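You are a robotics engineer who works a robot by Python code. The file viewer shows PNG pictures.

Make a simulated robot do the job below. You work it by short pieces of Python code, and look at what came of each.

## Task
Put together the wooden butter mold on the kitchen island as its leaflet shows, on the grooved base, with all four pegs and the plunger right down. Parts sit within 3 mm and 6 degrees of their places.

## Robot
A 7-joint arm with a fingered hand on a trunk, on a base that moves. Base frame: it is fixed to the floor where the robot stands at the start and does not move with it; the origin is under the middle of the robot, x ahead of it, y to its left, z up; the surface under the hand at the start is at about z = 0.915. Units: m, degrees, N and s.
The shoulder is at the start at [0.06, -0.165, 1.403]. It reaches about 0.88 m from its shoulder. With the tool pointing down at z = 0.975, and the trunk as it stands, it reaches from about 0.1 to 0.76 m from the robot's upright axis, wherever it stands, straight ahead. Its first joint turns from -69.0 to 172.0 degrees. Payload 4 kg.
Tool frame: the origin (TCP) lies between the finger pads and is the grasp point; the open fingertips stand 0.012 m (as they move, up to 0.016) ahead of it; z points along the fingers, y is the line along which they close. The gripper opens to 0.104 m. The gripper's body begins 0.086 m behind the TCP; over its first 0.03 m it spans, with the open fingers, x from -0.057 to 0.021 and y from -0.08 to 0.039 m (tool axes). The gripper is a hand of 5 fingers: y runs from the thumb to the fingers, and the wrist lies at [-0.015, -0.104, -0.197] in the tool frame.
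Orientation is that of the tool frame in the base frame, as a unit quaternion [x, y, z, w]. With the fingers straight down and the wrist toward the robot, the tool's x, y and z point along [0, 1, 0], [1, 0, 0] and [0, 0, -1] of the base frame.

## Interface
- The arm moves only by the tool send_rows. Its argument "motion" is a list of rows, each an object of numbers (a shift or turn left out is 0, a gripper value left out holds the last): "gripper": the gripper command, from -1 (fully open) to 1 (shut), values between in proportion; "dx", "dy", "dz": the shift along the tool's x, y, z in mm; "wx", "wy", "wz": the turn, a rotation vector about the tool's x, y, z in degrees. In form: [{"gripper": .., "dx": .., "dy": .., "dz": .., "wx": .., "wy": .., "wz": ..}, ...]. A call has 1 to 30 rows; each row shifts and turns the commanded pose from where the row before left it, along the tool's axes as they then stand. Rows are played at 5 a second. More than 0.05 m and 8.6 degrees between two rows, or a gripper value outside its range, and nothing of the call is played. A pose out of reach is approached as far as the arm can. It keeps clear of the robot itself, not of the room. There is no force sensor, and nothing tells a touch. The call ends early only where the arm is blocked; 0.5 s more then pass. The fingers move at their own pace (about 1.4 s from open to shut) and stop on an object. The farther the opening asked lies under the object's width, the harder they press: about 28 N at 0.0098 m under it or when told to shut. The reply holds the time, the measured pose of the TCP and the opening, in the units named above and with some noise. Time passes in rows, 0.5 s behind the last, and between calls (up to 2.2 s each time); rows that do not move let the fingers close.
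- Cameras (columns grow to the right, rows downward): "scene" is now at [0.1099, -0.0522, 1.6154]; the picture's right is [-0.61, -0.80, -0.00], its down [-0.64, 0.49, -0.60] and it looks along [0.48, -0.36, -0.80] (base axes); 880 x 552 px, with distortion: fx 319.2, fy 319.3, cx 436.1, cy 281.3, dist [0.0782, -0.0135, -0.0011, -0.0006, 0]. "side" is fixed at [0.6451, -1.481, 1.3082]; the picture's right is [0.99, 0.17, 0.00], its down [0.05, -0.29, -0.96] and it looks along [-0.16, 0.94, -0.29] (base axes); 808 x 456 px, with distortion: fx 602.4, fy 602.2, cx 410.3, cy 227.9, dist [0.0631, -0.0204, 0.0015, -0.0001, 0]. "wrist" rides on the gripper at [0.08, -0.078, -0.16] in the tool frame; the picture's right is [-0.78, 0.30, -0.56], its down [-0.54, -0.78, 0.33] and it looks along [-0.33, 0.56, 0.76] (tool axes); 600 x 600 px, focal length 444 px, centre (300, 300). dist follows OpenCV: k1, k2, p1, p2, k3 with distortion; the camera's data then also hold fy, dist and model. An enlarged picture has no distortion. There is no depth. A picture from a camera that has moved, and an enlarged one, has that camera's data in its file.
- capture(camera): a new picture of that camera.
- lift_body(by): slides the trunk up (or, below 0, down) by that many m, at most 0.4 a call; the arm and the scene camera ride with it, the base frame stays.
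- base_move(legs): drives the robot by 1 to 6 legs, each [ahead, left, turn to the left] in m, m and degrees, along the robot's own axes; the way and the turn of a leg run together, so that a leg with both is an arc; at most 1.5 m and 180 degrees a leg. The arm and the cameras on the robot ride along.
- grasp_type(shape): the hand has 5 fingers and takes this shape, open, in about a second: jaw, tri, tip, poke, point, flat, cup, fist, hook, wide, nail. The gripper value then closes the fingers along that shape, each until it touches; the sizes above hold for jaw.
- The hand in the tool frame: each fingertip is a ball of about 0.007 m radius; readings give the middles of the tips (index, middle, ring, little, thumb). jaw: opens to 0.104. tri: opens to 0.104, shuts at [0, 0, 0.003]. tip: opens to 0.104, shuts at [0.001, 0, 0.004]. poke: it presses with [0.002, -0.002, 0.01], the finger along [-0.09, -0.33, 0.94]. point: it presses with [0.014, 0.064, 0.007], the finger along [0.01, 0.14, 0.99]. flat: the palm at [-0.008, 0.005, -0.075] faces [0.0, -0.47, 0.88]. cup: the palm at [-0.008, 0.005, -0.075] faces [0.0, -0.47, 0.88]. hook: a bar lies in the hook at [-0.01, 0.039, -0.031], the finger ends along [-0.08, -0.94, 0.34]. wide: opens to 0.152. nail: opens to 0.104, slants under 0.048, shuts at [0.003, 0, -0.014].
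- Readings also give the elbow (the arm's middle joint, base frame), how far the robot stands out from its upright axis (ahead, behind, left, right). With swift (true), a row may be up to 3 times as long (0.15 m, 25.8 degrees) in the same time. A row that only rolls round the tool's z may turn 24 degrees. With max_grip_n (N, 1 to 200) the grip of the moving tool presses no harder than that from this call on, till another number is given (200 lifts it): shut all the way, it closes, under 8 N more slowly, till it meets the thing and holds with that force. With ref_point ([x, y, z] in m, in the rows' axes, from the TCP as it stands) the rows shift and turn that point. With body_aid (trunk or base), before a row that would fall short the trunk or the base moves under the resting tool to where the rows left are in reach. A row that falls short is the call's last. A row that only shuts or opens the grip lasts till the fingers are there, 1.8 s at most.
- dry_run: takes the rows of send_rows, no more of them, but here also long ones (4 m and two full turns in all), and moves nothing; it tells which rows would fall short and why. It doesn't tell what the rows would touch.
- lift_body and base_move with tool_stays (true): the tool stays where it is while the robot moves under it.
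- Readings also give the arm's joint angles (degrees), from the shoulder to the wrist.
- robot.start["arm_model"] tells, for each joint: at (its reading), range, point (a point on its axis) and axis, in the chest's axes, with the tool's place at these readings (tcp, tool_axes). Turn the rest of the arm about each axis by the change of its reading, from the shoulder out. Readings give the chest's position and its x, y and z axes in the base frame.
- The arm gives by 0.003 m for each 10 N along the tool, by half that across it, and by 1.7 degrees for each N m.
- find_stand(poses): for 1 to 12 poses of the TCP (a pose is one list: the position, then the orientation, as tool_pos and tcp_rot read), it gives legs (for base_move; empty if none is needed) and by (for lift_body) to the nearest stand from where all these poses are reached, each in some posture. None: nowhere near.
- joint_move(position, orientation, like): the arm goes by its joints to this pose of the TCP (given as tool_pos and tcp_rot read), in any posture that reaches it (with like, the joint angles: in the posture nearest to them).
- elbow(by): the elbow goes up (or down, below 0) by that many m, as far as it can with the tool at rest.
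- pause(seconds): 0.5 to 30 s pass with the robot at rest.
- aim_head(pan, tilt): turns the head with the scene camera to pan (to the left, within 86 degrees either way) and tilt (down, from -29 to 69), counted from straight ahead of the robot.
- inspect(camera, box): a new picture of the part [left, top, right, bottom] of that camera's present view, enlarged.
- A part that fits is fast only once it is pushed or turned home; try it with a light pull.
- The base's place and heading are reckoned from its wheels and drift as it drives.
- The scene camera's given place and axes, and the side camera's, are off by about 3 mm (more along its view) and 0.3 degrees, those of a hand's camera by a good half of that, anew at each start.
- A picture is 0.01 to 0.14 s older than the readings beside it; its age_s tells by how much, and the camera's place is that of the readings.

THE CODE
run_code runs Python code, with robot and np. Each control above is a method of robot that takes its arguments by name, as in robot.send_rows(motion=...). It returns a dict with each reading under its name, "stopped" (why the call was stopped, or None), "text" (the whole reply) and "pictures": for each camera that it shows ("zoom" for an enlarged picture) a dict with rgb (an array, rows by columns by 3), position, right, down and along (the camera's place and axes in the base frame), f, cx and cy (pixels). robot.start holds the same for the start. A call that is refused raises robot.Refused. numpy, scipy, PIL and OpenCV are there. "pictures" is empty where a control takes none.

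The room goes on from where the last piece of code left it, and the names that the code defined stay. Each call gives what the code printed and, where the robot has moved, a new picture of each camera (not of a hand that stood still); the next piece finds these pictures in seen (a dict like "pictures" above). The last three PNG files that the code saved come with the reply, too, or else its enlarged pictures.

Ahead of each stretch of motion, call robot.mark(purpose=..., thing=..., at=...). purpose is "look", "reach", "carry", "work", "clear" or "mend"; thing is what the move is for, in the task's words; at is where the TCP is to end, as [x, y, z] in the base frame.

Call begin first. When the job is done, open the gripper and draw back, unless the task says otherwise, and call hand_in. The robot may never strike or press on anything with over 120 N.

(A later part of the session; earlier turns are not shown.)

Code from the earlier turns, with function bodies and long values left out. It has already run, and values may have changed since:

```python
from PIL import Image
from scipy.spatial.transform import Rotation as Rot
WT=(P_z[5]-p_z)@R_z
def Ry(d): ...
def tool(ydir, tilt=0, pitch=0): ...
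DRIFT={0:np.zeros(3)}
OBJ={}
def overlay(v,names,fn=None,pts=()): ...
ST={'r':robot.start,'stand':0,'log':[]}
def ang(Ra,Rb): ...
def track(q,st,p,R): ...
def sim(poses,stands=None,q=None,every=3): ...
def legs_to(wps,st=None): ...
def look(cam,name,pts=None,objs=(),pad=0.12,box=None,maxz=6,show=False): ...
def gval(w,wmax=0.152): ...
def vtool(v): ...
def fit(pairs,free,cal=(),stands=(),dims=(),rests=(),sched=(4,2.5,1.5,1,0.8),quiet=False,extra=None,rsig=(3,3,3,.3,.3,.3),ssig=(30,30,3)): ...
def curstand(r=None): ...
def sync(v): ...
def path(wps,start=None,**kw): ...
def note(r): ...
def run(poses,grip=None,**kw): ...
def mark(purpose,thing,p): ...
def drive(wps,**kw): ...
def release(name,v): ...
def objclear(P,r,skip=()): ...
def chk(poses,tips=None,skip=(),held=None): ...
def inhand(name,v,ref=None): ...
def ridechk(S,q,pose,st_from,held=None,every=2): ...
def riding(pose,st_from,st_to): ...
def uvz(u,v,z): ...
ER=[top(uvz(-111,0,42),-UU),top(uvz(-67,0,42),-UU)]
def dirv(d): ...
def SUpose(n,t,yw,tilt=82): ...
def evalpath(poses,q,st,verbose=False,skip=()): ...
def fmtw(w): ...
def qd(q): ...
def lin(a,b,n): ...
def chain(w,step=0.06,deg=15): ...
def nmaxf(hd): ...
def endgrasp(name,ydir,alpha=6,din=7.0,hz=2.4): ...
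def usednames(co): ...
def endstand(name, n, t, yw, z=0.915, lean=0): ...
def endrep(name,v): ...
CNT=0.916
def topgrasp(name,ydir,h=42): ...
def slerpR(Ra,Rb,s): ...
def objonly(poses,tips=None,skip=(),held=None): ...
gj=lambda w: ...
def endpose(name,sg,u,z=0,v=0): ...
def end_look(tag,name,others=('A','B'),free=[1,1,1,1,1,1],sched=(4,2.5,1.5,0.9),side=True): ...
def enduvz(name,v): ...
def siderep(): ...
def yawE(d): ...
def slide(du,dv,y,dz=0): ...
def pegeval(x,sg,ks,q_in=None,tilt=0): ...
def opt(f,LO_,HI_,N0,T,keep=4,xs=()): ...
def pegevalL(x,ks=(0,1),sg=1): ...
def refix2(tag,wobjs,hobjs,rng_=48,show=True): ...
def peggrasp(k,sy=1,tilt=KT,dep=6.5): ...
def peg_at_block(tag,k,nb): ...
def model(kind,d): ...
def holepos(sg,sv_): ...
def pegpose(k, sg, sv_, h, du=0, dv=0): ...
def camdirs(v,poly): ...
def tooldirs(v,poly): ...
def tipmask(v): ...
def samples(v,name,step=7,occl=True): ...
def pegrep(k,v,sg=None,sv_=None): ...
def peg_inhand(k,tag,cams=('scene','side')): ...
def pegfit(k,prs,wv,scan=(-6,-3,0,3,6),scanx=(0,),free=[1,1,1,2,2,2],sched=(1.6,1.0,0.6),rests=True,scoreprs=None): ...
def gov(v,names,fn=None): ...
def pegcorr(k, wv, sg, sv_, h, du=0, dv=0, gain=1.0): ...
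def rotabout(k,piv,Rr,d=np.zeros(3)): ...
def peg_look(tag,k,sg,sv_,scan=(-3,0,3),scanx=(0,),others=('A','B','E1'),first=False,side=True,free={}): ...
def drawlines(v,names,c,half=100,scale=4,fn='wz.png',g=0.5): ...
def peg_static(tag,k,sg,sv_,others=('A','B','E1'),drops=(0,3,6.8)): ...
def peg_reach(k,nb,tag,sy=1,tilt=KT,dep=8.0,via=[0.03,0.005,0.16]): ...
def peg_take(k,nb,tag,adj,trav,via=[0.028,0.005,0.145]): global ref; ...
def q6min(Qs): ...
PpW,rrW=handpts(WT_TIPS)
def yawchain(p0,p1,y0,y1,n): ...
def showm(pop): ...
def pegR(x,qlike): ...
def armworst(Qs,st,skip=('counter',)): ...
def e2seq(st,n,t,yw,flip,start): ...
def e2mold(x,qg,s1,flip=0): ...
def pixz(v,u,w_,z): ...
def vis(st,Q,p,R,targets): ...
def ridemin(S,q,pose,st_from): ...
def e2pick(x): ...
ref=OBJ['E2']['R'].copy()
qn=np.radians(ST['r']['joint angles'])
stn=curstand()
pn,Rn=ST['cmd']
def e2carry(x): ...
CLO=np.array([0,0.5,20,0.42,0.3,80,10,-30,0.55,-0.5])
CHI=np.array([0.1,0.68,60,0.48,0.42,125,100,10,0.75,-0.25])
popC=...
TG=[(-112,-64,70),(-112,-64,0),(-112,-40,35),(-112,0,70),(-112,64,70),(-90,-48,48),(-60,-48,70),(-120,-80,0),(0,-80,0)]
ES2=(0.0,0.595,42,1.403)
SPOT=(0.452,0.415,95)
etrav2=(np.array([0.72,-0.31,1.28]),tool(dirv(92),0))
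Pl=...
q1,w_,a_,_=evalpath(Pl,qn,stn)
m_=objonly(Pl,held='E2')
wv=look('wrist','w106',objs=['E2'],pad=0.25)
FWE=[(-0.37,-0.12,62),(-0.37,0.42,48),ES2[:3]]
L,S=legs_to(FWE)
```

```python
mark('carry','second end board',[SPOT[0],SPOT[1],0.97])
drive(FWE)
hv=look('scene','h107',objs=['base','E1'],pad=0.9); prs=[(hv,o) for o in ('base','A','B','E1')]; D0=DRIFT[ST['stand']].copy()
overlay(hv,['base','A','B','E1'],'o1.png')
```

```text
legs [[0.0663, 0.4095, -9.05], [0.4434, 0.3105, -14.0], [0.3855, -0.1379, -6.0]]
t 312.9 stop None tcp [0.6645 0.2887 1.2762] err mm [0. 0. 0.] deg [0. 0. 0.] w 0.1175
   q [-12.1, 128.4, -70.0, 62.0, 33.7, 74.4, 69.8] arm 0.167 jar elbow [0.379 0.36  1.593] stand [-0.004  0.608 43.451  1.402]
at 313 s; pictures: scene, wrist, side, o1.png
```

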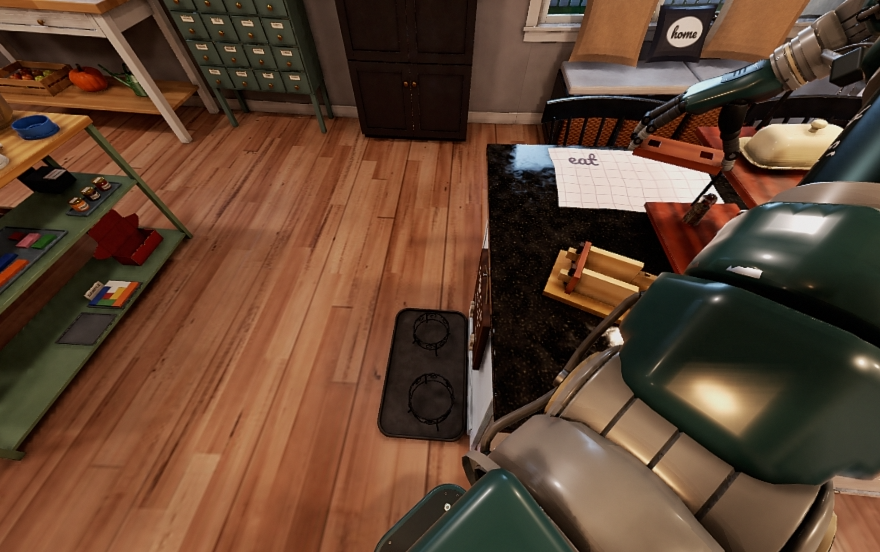

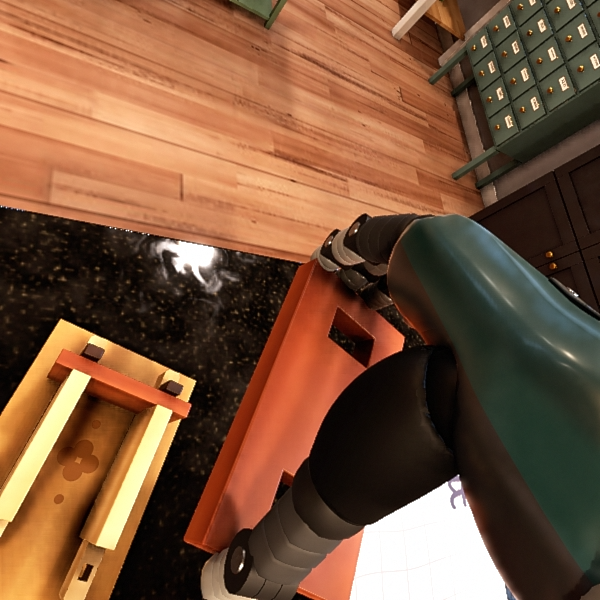

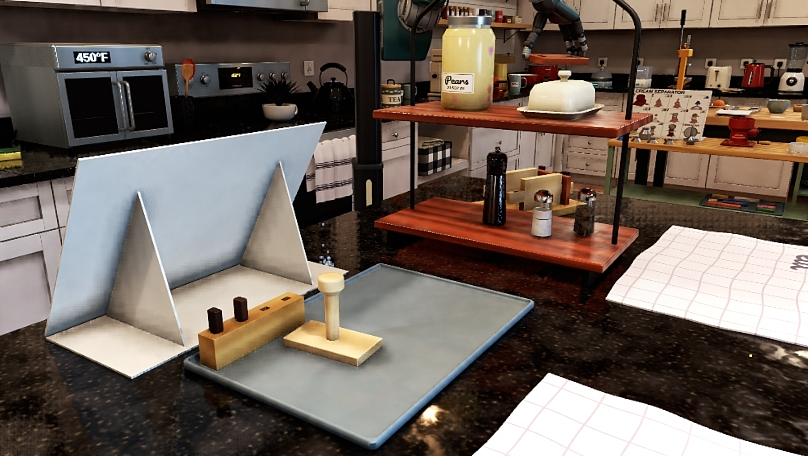

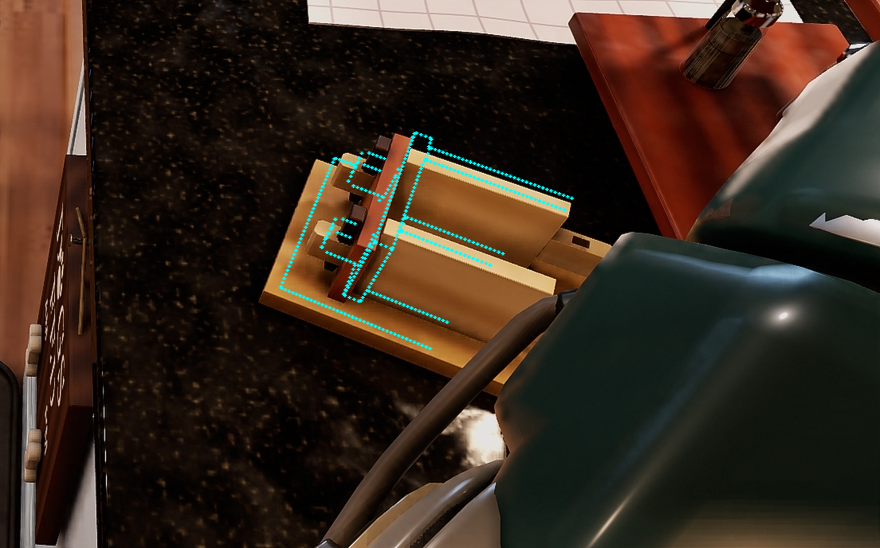

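```python
wv=refix2('107',['E1','A','B','base'],['base','E1','B'])
we=look('wrist','we107',objs=['E2'],pad=0.25); he=look('scene','he107',objs=['E2'],pad=0.8); se_=look('side','se107',objs=['E2'],pad=0.5)
fit([(we,'E2'),(he,'E2')],{'E2':[1,1,1,2,2,2]},sched=(3,2,1.2,0.8)); inhand('E2',we,ref); overlay(he,['E2'],'o3.png')
qn=np.radians(ST['r']['joint angles']); stn=curstand(); pn,Rn=ST['cmd']
su=endstand('E2',*SPOT,z=CNT); print(su[0],su[1].round(2))
Psu=path([(su[0]+[0.02,-0.01,0.13],su[1]@Ry(-15)),(su[0]+[0,0,0.010],su[1])],v=0.04,w=6.5)
sim(Psu+[su],every=2); chk(Psu,held='E2'); objonly(Psu+[su],held='E2')
```

```text
w107/E1:67,0.19 w107/A:104,0.31 w107/B:62,0.59 w107/base:109,0.18 h107/base:80,0.05 h107/E1:88,0.17 h107/B:73,0.23
sync [0.6686 0.2742 1.2759] terr [ 2.45  0.27 -0.31  0.03  0.21  0.03]
drift change [ 9.02  0.31 -1.29] [ 0.005  0.609 42.157  1.402]
we107/E2:136,0.07 he107/E2:151,0.16
E2 p [-19.4  -4.7   1.3] rel rot [ 0.01 -0.34  0.52] tips in part [[71.5, 1.7, -27.3], [70.5, -1.2, -9.4], [-68.0, 2.4, -19.0]]
[0.4562 0.4161 0.9706] [[-0.03  1.   -0.07]
 [ 0.1   0.08  0.99]
 [ 0.99  0.02 -0.11]]
0 [0.662 0.279 1.276] [-12 127 -71  61  35  75  72] e0.000 arm 0.146 jar hand 0.143 jar [0.38 0.35 1.59]
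2 [0.637 0.298 1.273] [ -8 130 -75  71  39  72  77] e0.000 arm 0.143 jar hand 0.140 jar [0.37 0.35 1.6 ]
4 [0.609 0.318 1.264] [ -5 133 -78  80  45  69  81] e0.000 arm 0.142 jar hand 0.138 jar [0.35 0.35 1.62]
6 [0.581 0.338 1.249] [ -2 133 -82  89  50  67  84] e0.000 arm 0.145 jar hand 0.141 jar [0.34 0.34 1.62]
8 [0.553 0.358 1.226] [  2 131 -87  96  55  66  85] e0.000 arm 0.150 shelfU hand 0.146 shelfU [0.34 0.32 1.61]
10 [0.525 0.376 1.194] [  5 127 -92 101  61  67  84] e0.000 arm 0.111 shelfU hand 0.108 shelfU [0.34 0.3  1.59]
12 [0.499 0.393 1.151] [  9 118 -99 103  66  71  82] e0.000 arm 0.088 shelfU hand 0.084 shelfU [0.35 0.28 1.54]
14 [0.475 0.407 1.098] [  12  105 -107   98   72   80   81] e0.000 arm 0.104 shelfU hand 0.099 shelfU [0.37 0.26 1.47]
16 [0.461 0.414 1.023] [  12   86 -112   83   78   93   83] e0.000 arm 0.071 counter hand 0.127 shelfL [0.39 0.28 1.36]
18 [0.456 0.416 0.981] [   9   75 -113   70   82   99   87] e0.000 arm 0.011 counter hand 0.112 shelfL [0.38 0.29 1.29]
19 [0.456 0.416 0.971] [   9   73 -113   68   83  100   88] e0.000 arm 0.001 counter hand 0.111 shelfL [0.38 0.3  1.28]
0:shelfU134 1:shelfU138 2:jar140 3:jar138 4:jar138 5:jar139 6:jar141 7:jar144 8:shelfU146 9:shelfU126 10:shelfU108 11:shelfU92 12:shelfU84 13:shelfU87 14:E189 15:E173 16:counter53 17:counter24 18:counter7
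k0252 A249 A242 B234 B223 B213 B204 B193 k1179 k1162 k1144 k1128 E1113 E199 E189 E173 E173 base62 base60 base59
at 313 s; pictures: o1.png, o2.png, o3.png
```

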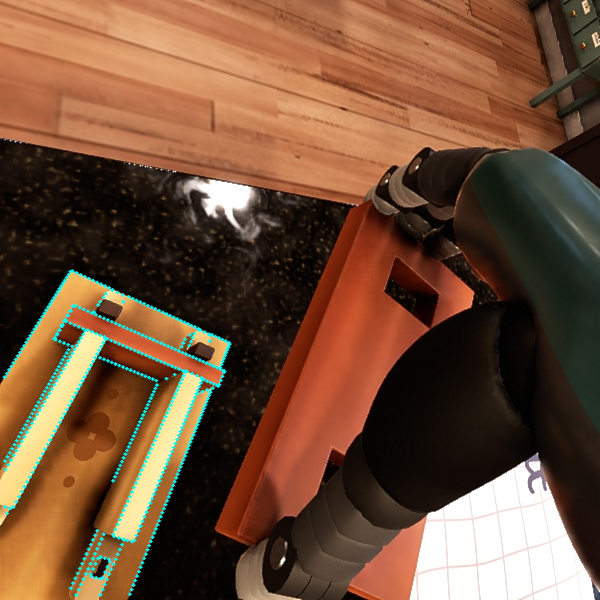

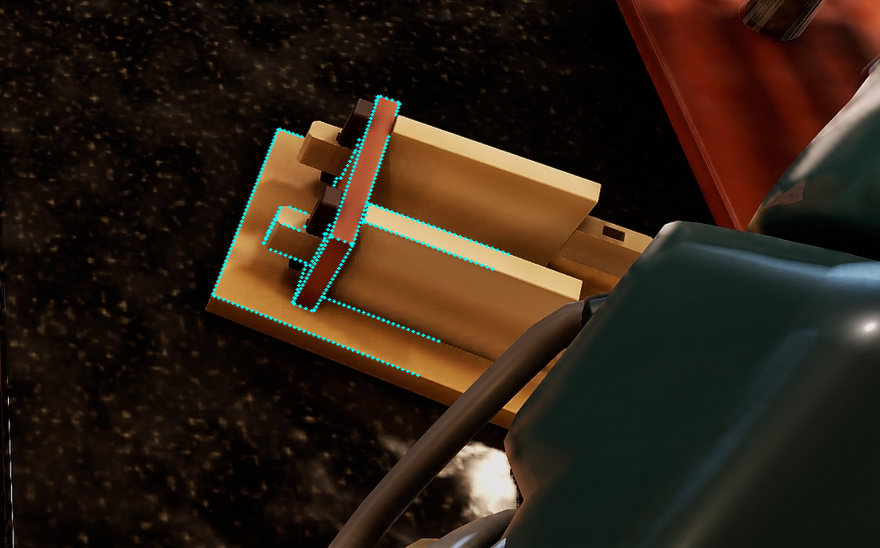

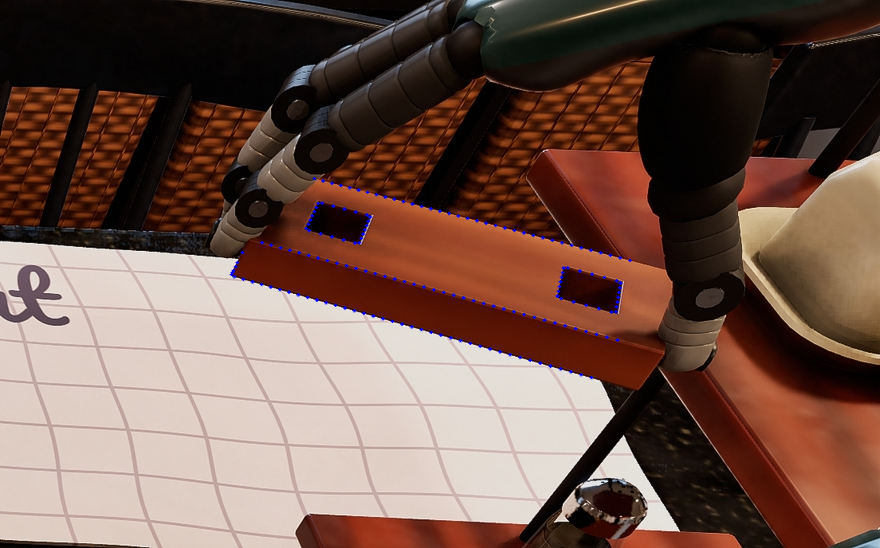

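```python
for l in ST['log']:
    if 171<l['time_s']<175:
        R=Rot.from_quat(l['tcp_rot']).as_matrix(); print(l['time_s'],l['tool_pos'],'wrist z',(np.array(l['tool_pos'])+R@WT)[2].round(4),R[2].round(3))
for ln in (0,1.5,2.5):
    s_=endstand('E2',*SPOT,z=CNT,lean=ln); print(ln,(s_[0]+s_[1]@WT).round(4),s_[1][2].round(3))
Image.fromarray(robot.inspect(camera='scene',box=[640,0,880,150])['pictures']['zoom']['rgb']).save('o1.png')
```

```text
172.0 [0.5611, 0.2194, 0.982] wrist z 0.9862 [ 0.994  0.017 -0.106]
173.3 [0.5592, 0.2196, 0.9717] wrist z 0.9753 [ 0.994  0.02  -0.104]
174.5 [0.5596, 0.2203, 0.97] wrist z 0.9745 [ 0.994  0.016 -0.107]
0 [0.3673 0.2108 0.9744] [ 0.994  0.022 -0.106]
1.5 [0.3672 0.2124 0.9795] [ 0.991  0.022 -0.132]
2.5 [0.3671 0.2135 0.9829] [ 0.988  0.022 -0.15 ]
at 313 s; pictures: o1.png
```

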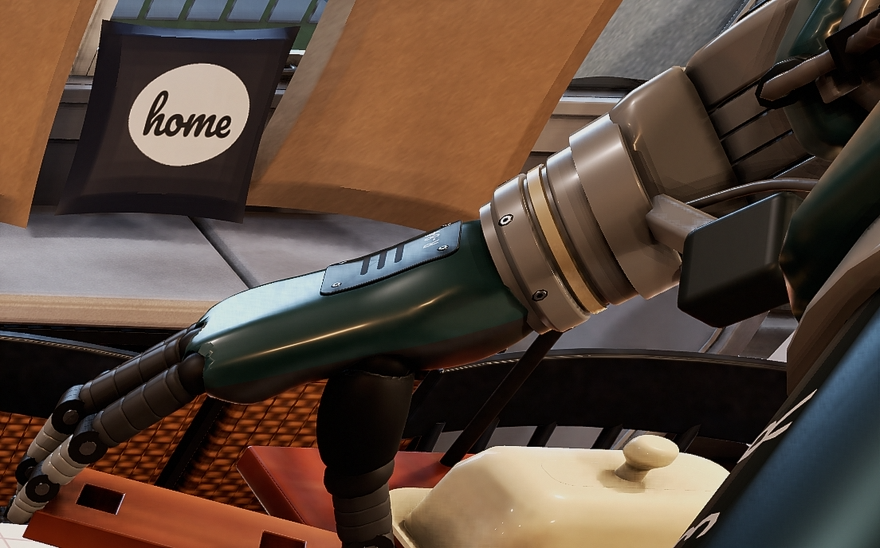

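```python
su=endstand('E2',*SPOT,z=CNT,lean=1.0)
Psu=path([(su[0]+[0.02,-0.01,0.13],su[1]@Ry(-15)),(su[0]+[0,0,0.010],su[1])],v=0.04,w=6.5)
mark('carry','second end board (stand it up to regrip)',su[0]); run(Psu)
wv=look('wrist','w108',objs=['E2'],pad=0.25); he=look('scene','h108',objs=['E2','base'],pad=0.15); sv=look('side','s108',objs=['E2'],pad=0.6)
fit([(wv,'E2'),(he,'E2'),(he,'base'),(he,'E1'),(he,'B')],{'E2':[1,1,1,2,2,2]},rests=[wv],stands=[ST['stand']],ssig=(1,1,0.1),rsig=(3,3,3,.3,.3,.3),sched=(4,3,2,1.2,0.8)); inhand('E2',wv,ref); endrep('E2',wv)
overlay(wv,['E2'],'o1.png'); overlay(he,['E2','base','E1','B'],'o2.png'); overlay(sv,['E2'],'o3.png')
```

```text
t 317.8 stop None tcp [0.4576 0.4179 0.9813] err mm [1.5 0.8 0.7] deg [ 0.05 -0.15 -0.07] w 0.1176
   q [8.4, 76.1, -110.6, 73.4, 80.2, 97.1, 84.8] arm 0.016 counter elbow [0.384 0.29  1.301] stand [ 0.005  0.609 42.157  1.401]
w108/E2:129,0.20 h108/E2:138,0.14 h108/base:96,0.05 h108/E1:81,0.19 h108/B:102,0.22
E2 p [-20.6  -4.5   1.1] rel rot [ 0.07 -0.57 -0.12] tips in part [[71.6, 1.6, -27.6], [70.6, 0.7, -10.4], [-67.7, 2.2, -20.5]]
E2 centre [0.4528 0.4182 0.9603] foot z-0.915 [ 9.4  9.  11.6 11.2] Z [-0.019  0.025  0.999] yaw 5.0
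at 318 s; pictures: scene, wrist, side, o1.png, o2.png, o3.png
```

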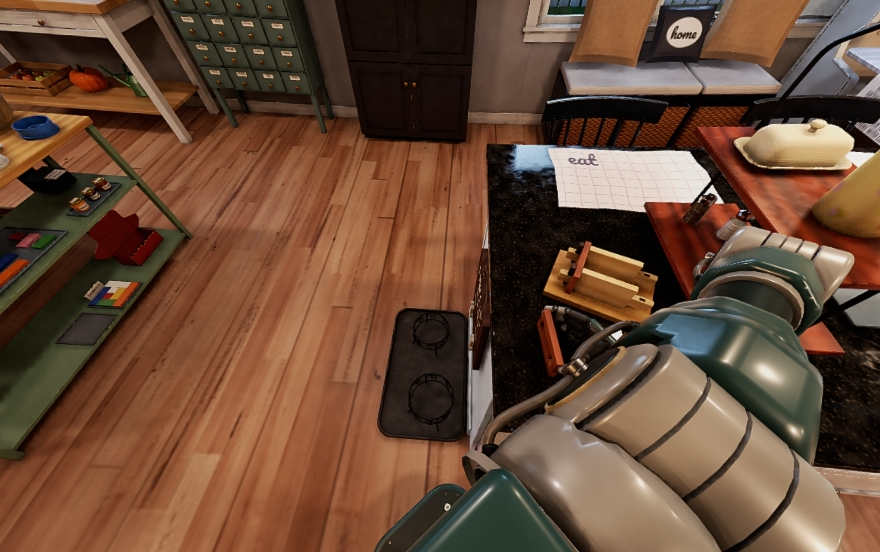

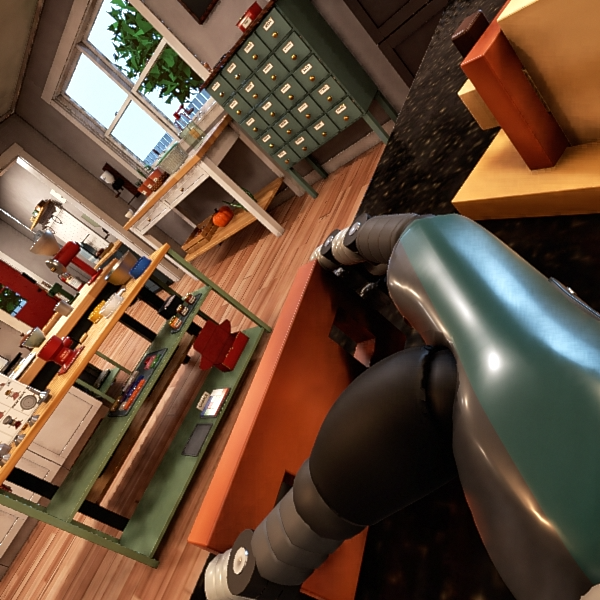

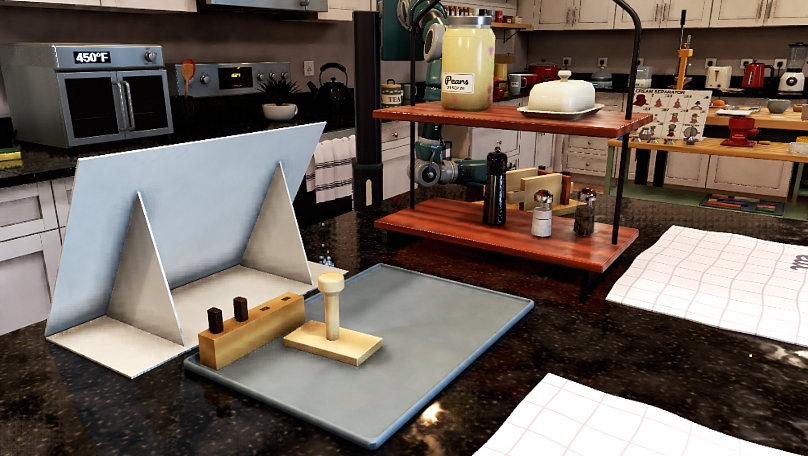

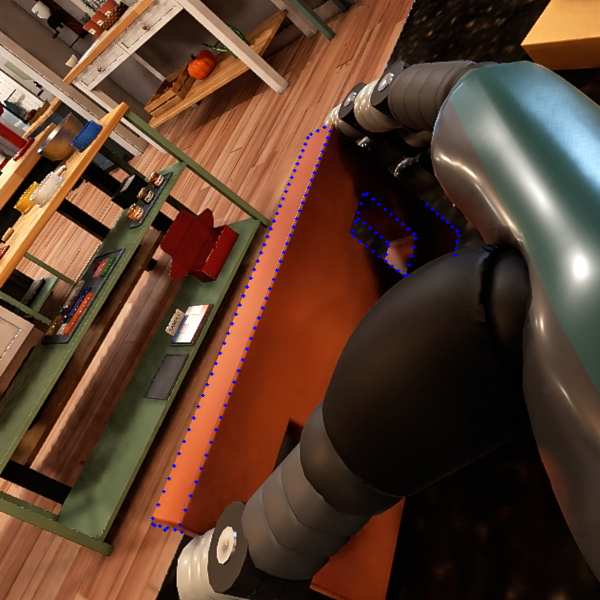

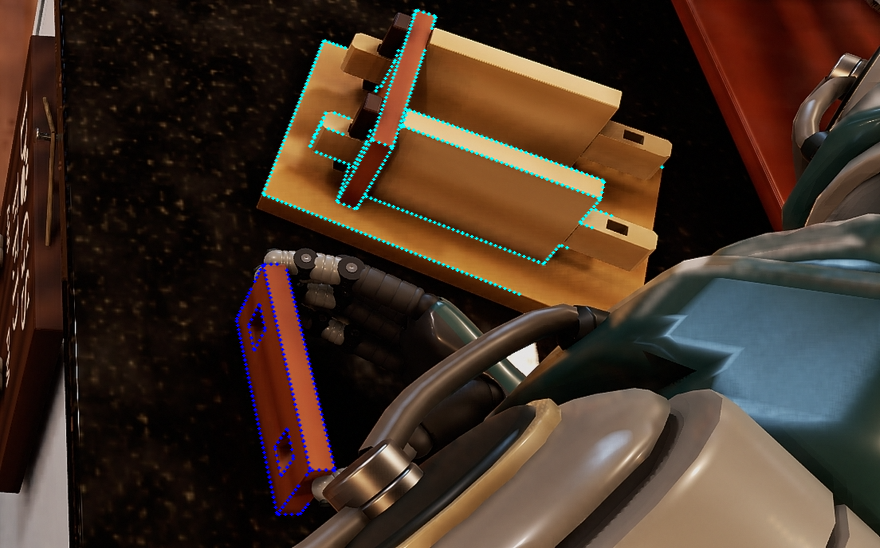

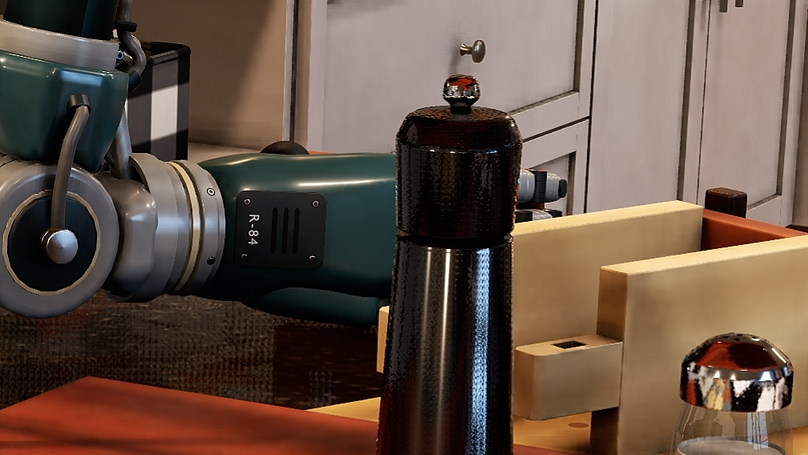

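```python
sync(wv)
su=endstand('E2',0.4528,0.4175,95,z=CNT-0.0002,lean=0.3); print(((su[0]-ST['cmd'][0])*1e3).round(1),ang(su[1],ST['cmd'][1]))
p,R=ST['cmd']
run([(p+(su[0]-p)*s,slerpR(R,su[1],min(1,s*1.6))) for s in (0.35,0.68,0.9,1.0)])
wv=look('wrist','w109',objs=['E2'],pad=0.25); he=look('scene','h109',objs=['E2','base'],pad=0.15); wb=look('wrist','wb109',box=[400,0,600,230])
fit([(wv,'E2'),(he,'E2'),(he,'base'),(he,'E1'),(he,'B'),(wb,'base'),(wb,'E1')],{'E2':[1,1,1,2,2,2]},rests=[wv],stands=[ST['stand']],ssig=(1,1,0.1),rsig=(3,3,3,.3,.3,.3),sched=(3,2,1.2,0.8)); inhand('E2',wv,ref); endrep('E2',wv)
overlay(wv,['E2'],'o1.png'); overlay(he,['E2','base','E1','B'],'o2.png')
```

```text
sync [0.4565 0.42   0.981 ] terr [ 0.21  2.38  0.23 -0.28 -0.02 -0.07]
[ 0.4 -0.9 -9.5] 1.576722056921015
t 318.9 stop None tcp [0.4571 0.4182 0.9714] err mm [ 0.2 -0.9 -0. ] deg [ 0.1  -0.14 -0.12] w 0.1174
   q [7.6, 73.8, -110.3, 69.9, 81.0, 98.1, 87.3] arm 0.004 counter elbow [0.382 0.293 1.288] stand [ 0.005  0.609 42.149  1.401]
w109/E2:131,0.19 h109/E2:133,0.12 h109/base:94,0.05 h109/E1:79,0.22 h109/B:102,0.22 wb109/base:44,0.09 wb109/E1:74,0.13
E2 p [-20.2  -3.9   2. ] rel rot [ 0.21 -0.61  0.26] tips in part [[70.8, 2.7, -27.8], [69.8, 1.0, -11.8], [-68.3, 2.8, -20.3]]
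E2 centre [0.4532 0.4169 0.9513] foot z-0.915 [1.5 1.5 1.  1.1] Z [ 0.003 -0.001  1.   ] yaw 4.9
at 319 s; pictures: scene, wrist, side, o1.png, o2.png
```

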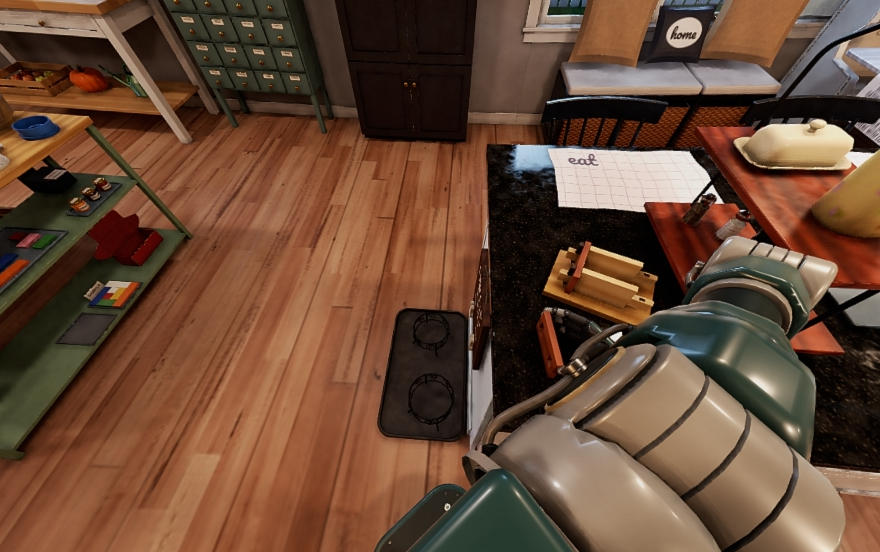

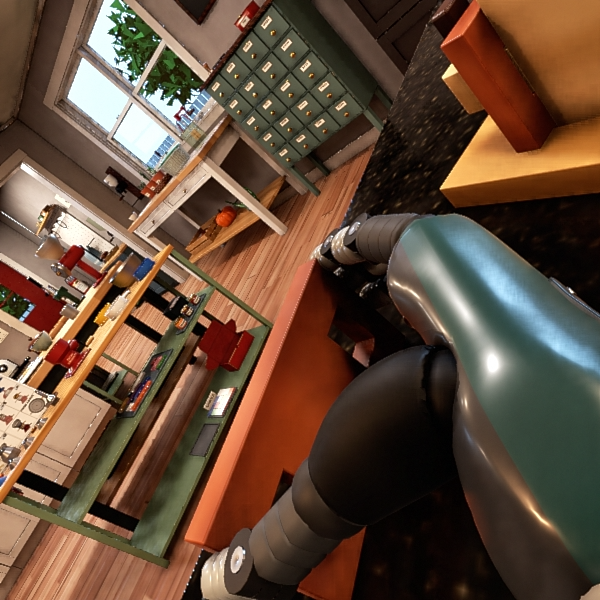

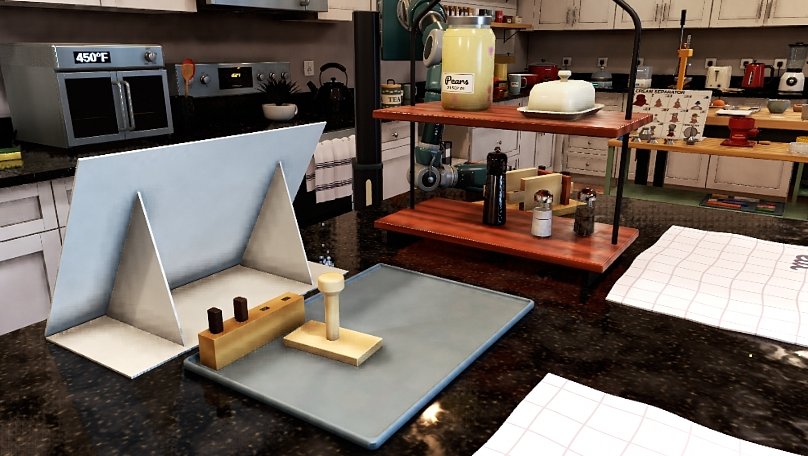

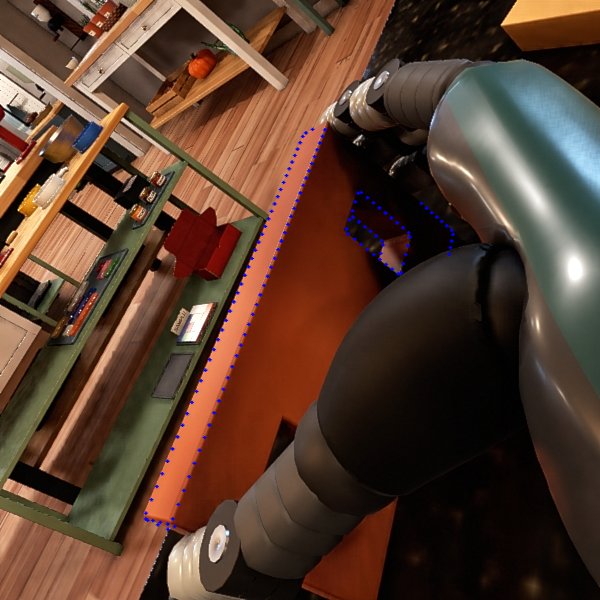

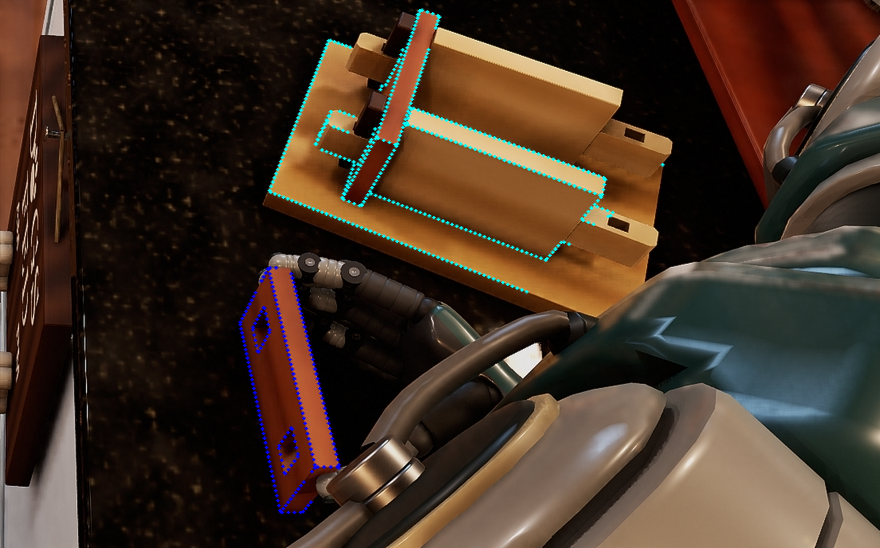

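```python
release('E2',wv); p,R=ST['cmd']; mark('clear','second end board',p)
p1=p-[0,0,0.0003]
run([(p1,R)]*3,[gval(0.124),gval(0.134),gval(0.145)])
wv=look('wrist','w110',objs=['E2'],pad=0.25); he=look('scene','h110',objs=['E2','base'],pad=0.15); wb=look('wrist','wb110',box=[400,0,600,230])
fit([(wv,'E2'),(he,'E2'),(he,'base'),(he,'E1'),(he,'B'),(wb,'base'),(wb,'E1')],{'E2':[2,2,0.5,2,2,2]},rests=[wv],stands=[ST['stand']],ssig=(1,1,0.1),rsig=(3,3,3,.3,.3,.3),sched=(3,2,1.2,0.8)); endrep('E2',wv)
tp,tR=vtool(wv); o=OBJ['E2']; print((((tp+np.array(ST['r']['fingertips'])@tR.T)-o['p'])@o['R']*1e3).round(1))
overlay(he,['E2','base','E1','B'],'o2.png')
d=dirv(95); tg=topgrasp('E2',d,h=48); p,R=ST['cmd']
W2=[(p-0.008*d+[0,0,0.025],R@Ry(-5)),(p-0.012*d+[0,0,0.06],R@Ry(-20)),(tg[0]+[0,0,0.07],tg[1])]
Pw=path(W2,v=0.035,w=7); sim(Pw,every=3); objonly(Pw)
```

```text
t 320.4 stop None tcp [0.4568 0.4194 0.971 ] err mm [-0.2  0.2 -0.1] deg [ 0.09  0.07 -0.09] w 0.1442
   q [7.5, 73.6, -110.4, 69.8, 81.0, 98.0, 87.4] arm 0.003 counter elbow [0.381 0.293 1.287] stand [ 0.006  0.609 42.142  1.401]
w110/E2:160,0.14 h110/E2:145,0.12 h110/base:94,0.05 h110/E1:80,0.18 h110/B:101,0.23 wb110/base:47,0.06 wb110/E1:74,0.13
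E2 centre [0.453  0.4172 0.9512] foot z-0.915 [1.3 1.3 1.1 1.1] Z [ 0.001 -0.     1.   ] yaw 4.6
[[ 81.3  10.9 -27.6]
 [ 83.2  11.9 -11. ]
 [ 83.   15.7   5.8]
 [ 78.8  40.4  21. ]
 [-76.9  12.1 -19.1]]
0 [0.457 0.414 0.986] [   8   78 -111   74   80   96   86] e0.000 arm 0.027 counter hand 0.113 shelfL [0.38 0.29 1.31]
3 [0.458 0.407 1.031] [  12   98 -110   96   75   76   71] e0.000 arm 0.125 shelfU hand 0.124 shelfU [0.38 0.27 1.43]
6 [0.458 0.407 1.033] [  13  107 -104  104   72   59   56] e0.000 arm 0.127 shelfU hand 0.123 shelfU [0.37 0.27 1.48]
9 [0.457 0.408 1.034] [ 13 112 -99 109  67  47  42] e0.000 arm 0.136 shelfU hand 0.132 shelfU [0.36 0.27 1.51]
12 [0.456 0.41  1.034] [ 11 115 -93 110  58  40  33] e0.000 arm 0.144 shelfU hand 0.140 shelfU [0.35 0.27 1.52]
15 [0.454 0.413 1.034] [  7 116 -85 110  44  36  29] e0.000 arm 0.154 shelfU hand 0.150 shelfU [0.36 0.28 1.53]
18 [0.453 0.416 1.034] [  1 116 -77 109  28  36  27] e0.000 arm 0.170 shelfU hand 0.166 shelfU [0.37 0.3  1.53]
20 [0.452 0.417 1.034] [ -2 117 -73 109  23  36  27] e0.000 arm 0.178 shelfU hand 0.174 shelfU [0.38 0.3  1.54]
E28 E221 E230 E236 E239 E242 E245 E247 E250 E252 E254 E256 E258 E261 E265 E270 E275 E279 E283 E285 E285
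at 320 s; pictures: scene, wrist, side, o2.png
```

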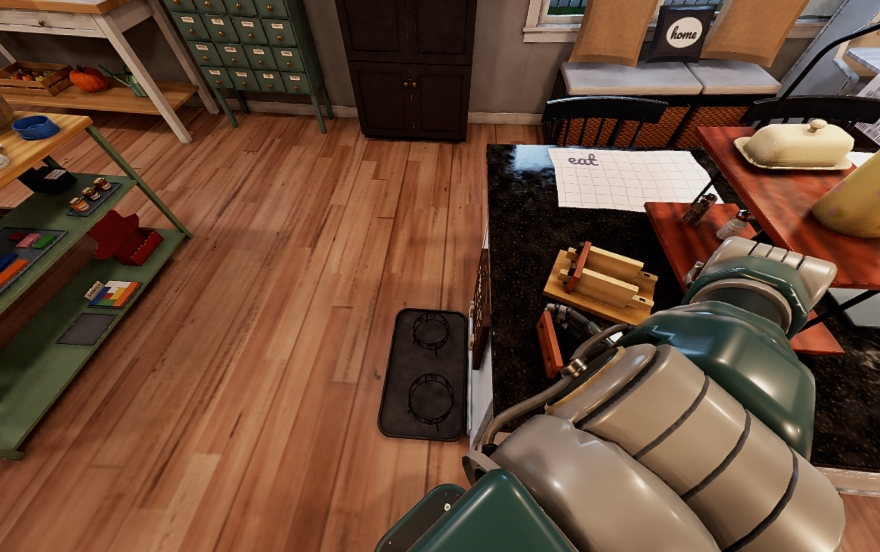

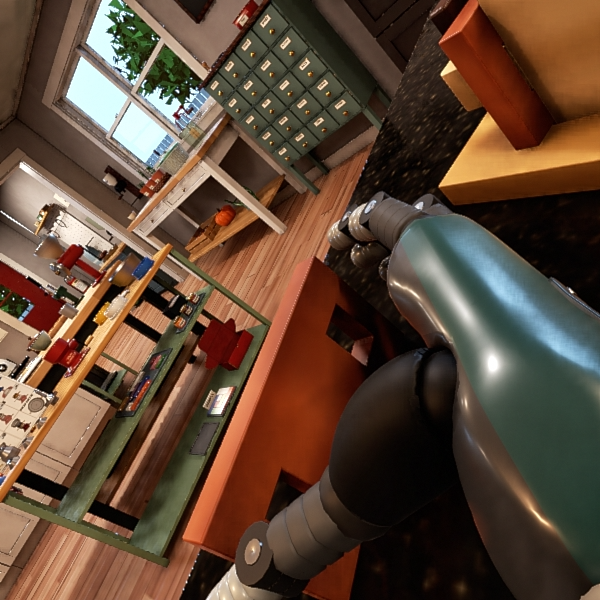

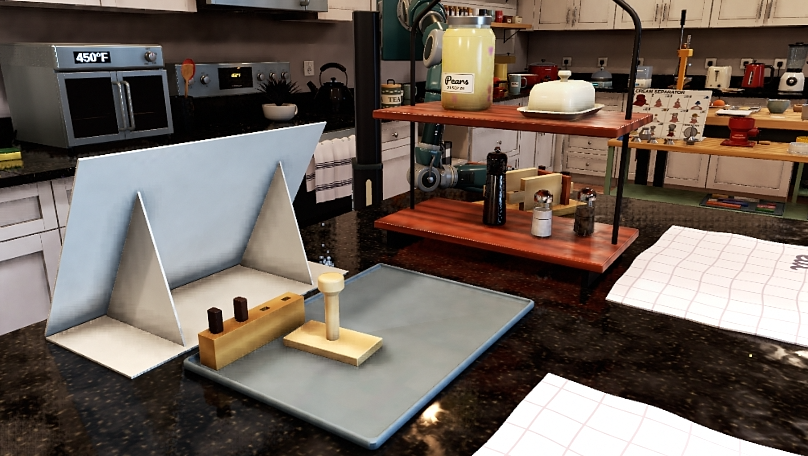

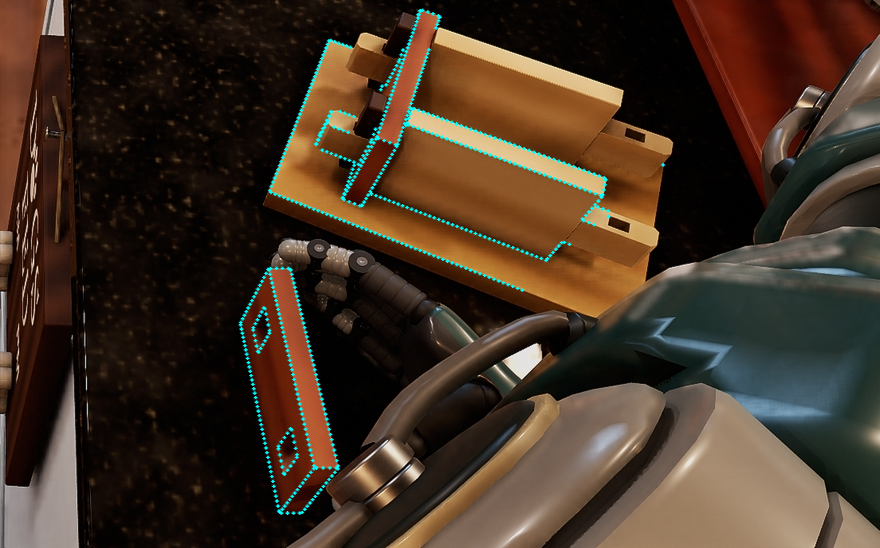

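```python
sync(wv); p,R=ST['cmd']
W2=[(p-0.008*d+[0,0,0.025],R@Ry(-5)),(p-0.012*d+[0,0,0.058],R@Ry(-20)),(tg[0]+[0,0,0.062],tg[1])]
Pw=path(W2,v=0.035,w=7.5); assert objonly(Pw)>0.004
mark('reach','second end board',tg[0]); run(Pw)
r=robot.grasp_type(shape='tri'); note(r)
wv=look('wrist','w111',objs=['E2'],pad=0.25); he=look('scene','h111',objs=['E2','base'],pad=0.15); wb=look('wrist','wb111')
fit([(wv,'E2'),(he,'E2'),(he,'base'),(he,'E1'),(he,'B'),(he,'A')],{'E2':[2,2,0.3,.5,.5,2]},rests=[wv],stands=[ST['stand']],ssig=(1,1,0.1),rsig=(4,4,4,.4,.4,.4),sched=(6,4,3,2,1.2,0.8)); endrep('E2',wv); sync(wv)
overlay(wv,['E2'],'o1.png'); overlay(he,['E2','base','E1','B'],'o2.png')
tg=topgrasp('E2',d,h=48); print(((tg[0]-ST['cmd'][0])*1e3).round(1),ang(tg[1],ST['cmd'][1]))
```

```text
sync [0.4564 0.4171 0.9705] terr [-0.23  0.   -0.29  0.03 -0.05 -0.07]
E29 E222 E231 E236 E238 E240 E242 E244 E246 E248 E249 E251 E254 E258 E263 E268 E273 E278 E280 E280
t 325.4 stop None tcp [0.451  0.4159 1.0252] err mm [-1.  -1.3 -1. ] deg [0.11 0.04 0.28] w 0.1443
   q [-1.1, 115.1, -72.7, 109.1, 21.5, 34.6, 27.1] arm 0.182 shelfU elbow [0.378 0.297 1.529] stand [ 0.006  0.609 42.132  1.402]
t 326.3 stop None tcp [0.4511 0.4159 1.0252] err mm [-0.9 -1.3 -1. ] deg [0.13 0.04 0.25] w 0.0953
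   q [-1.0, 115.1, -72.7, 109.1, 21.5, 34.6, 27.1] arm 0.182 shelfU elbow [0.378 0.297 1.529] stand [ 0.006  0.609 42.132  1.402]
w111/E2:167,0.08 h111/E2:107,0.12 h111/base:23,0.28 h111/E1:37,0.15 h111/B:11,0.19 h111/A:46,0.44
E2 centre [0.4527 0.4173 0.9512] foot z-0.915 [1.4 1.4 1.1 1.1] Z [0.002 0.    1.   ] yaw 4.5
sync [0.4511 0.4171 1.0245] terr [-0.24  1.08 -0.96 -0.01 -0.1  -0.06]
[  0.6   0.1 -60.3] 0.30403446041864096
at 327 s; pictures: scene, wrist, side, o1.png, o2.png
```

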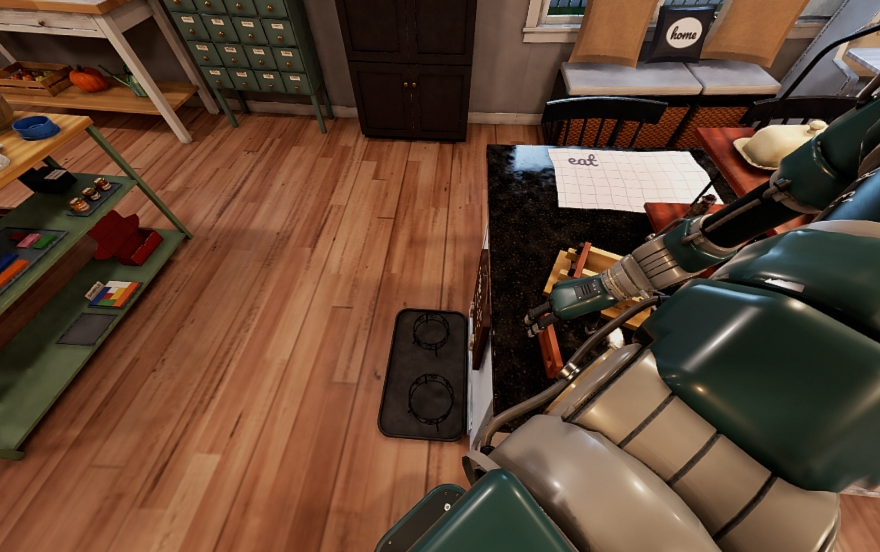

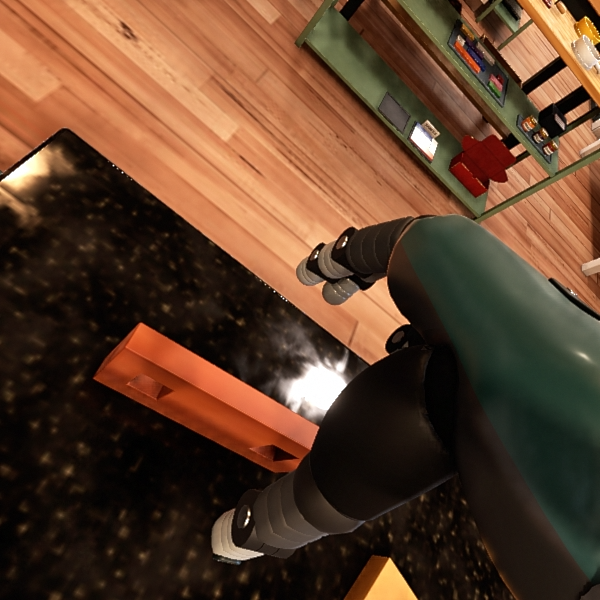

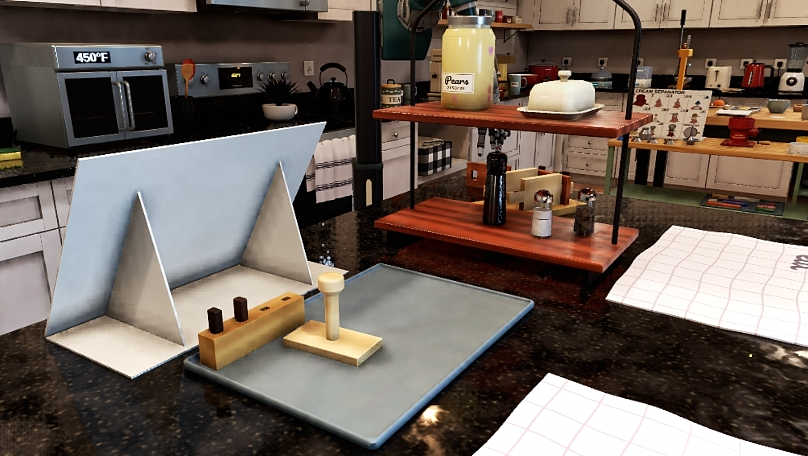

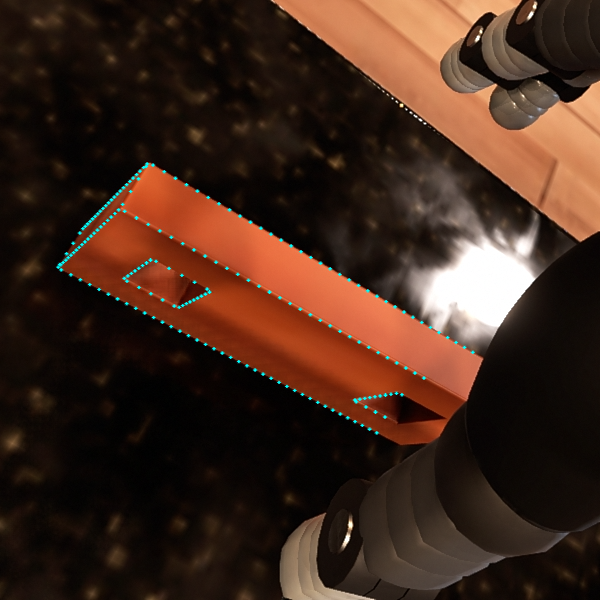

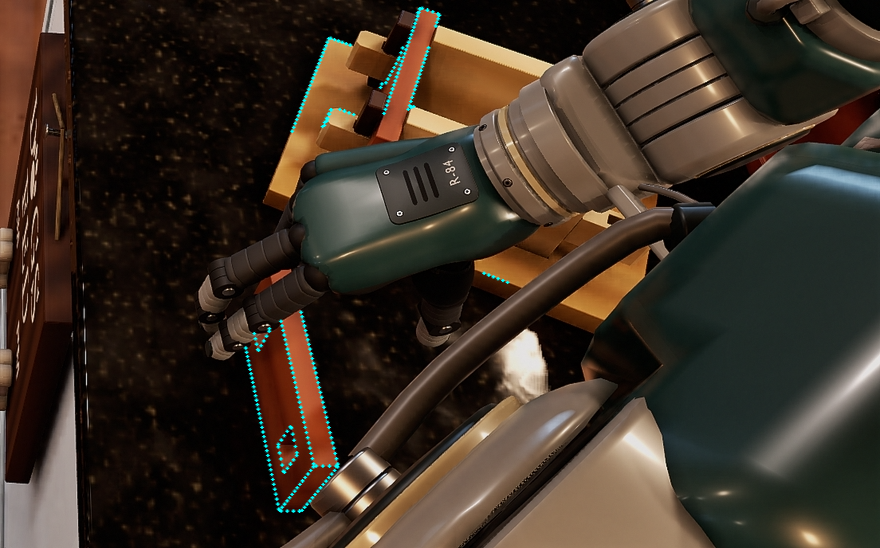

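```python
Pd=path([(tg[0]+[0,0,0.02],tg[1]),tg],v=0.015,w=3)
G=[gj(w) for w in np.linspace(0.07,0.03,len(Pd)-2)]+[gj(0.03)]*2
run(Pd,G)
wv=look('wrist','w112',objs=['E2'],pad=0.25); he=look('scene','h112',objs=['E2','base'],pad=0.15)
fit([(wv,'E2')],{},rests=[wv],rsig=(2,2,2,.2,.2,.2),sched=(3,2,1.2,0.8))
tp,tR=vtool(wv); o=OBJ['E2']; print(((tp-tg[0])*1e3).round(1)); print((((tp+np.array(ST['r']['fingertips'])@tR.T)-o['p'])@o['R']*1e3).round(1))
overlay(wv,['E2'],'o1.png')
```

```text
t 330.3 stop None tcp [0.4543 0.4162 0.9653] err mm [ 2.6 -0.9  1.1] deg [-0.39 -0.07 -0.22] w 0.0315
   q [-2.5, 105.0, -71.8, 102.5, 20.2, 31.0, 26.1] arm 0.178 shelfU elbow [0.391 0.285 1.471] stand [ 0.006  0.609 42.133  1.402]
w112/E2:127,0.14
[ 0.3 -1.   0.3]
[[-10.1 -19.  -10.1]
 [  8.1 -20.6 -10.6]
 [ 24.3   7.9 -69.8]
 [ 34.8   8.7 -74.8]
 [ -0.8  20.3 -12. ]]
at 330 s; pictures: scene, wrist, side, o1.png
```

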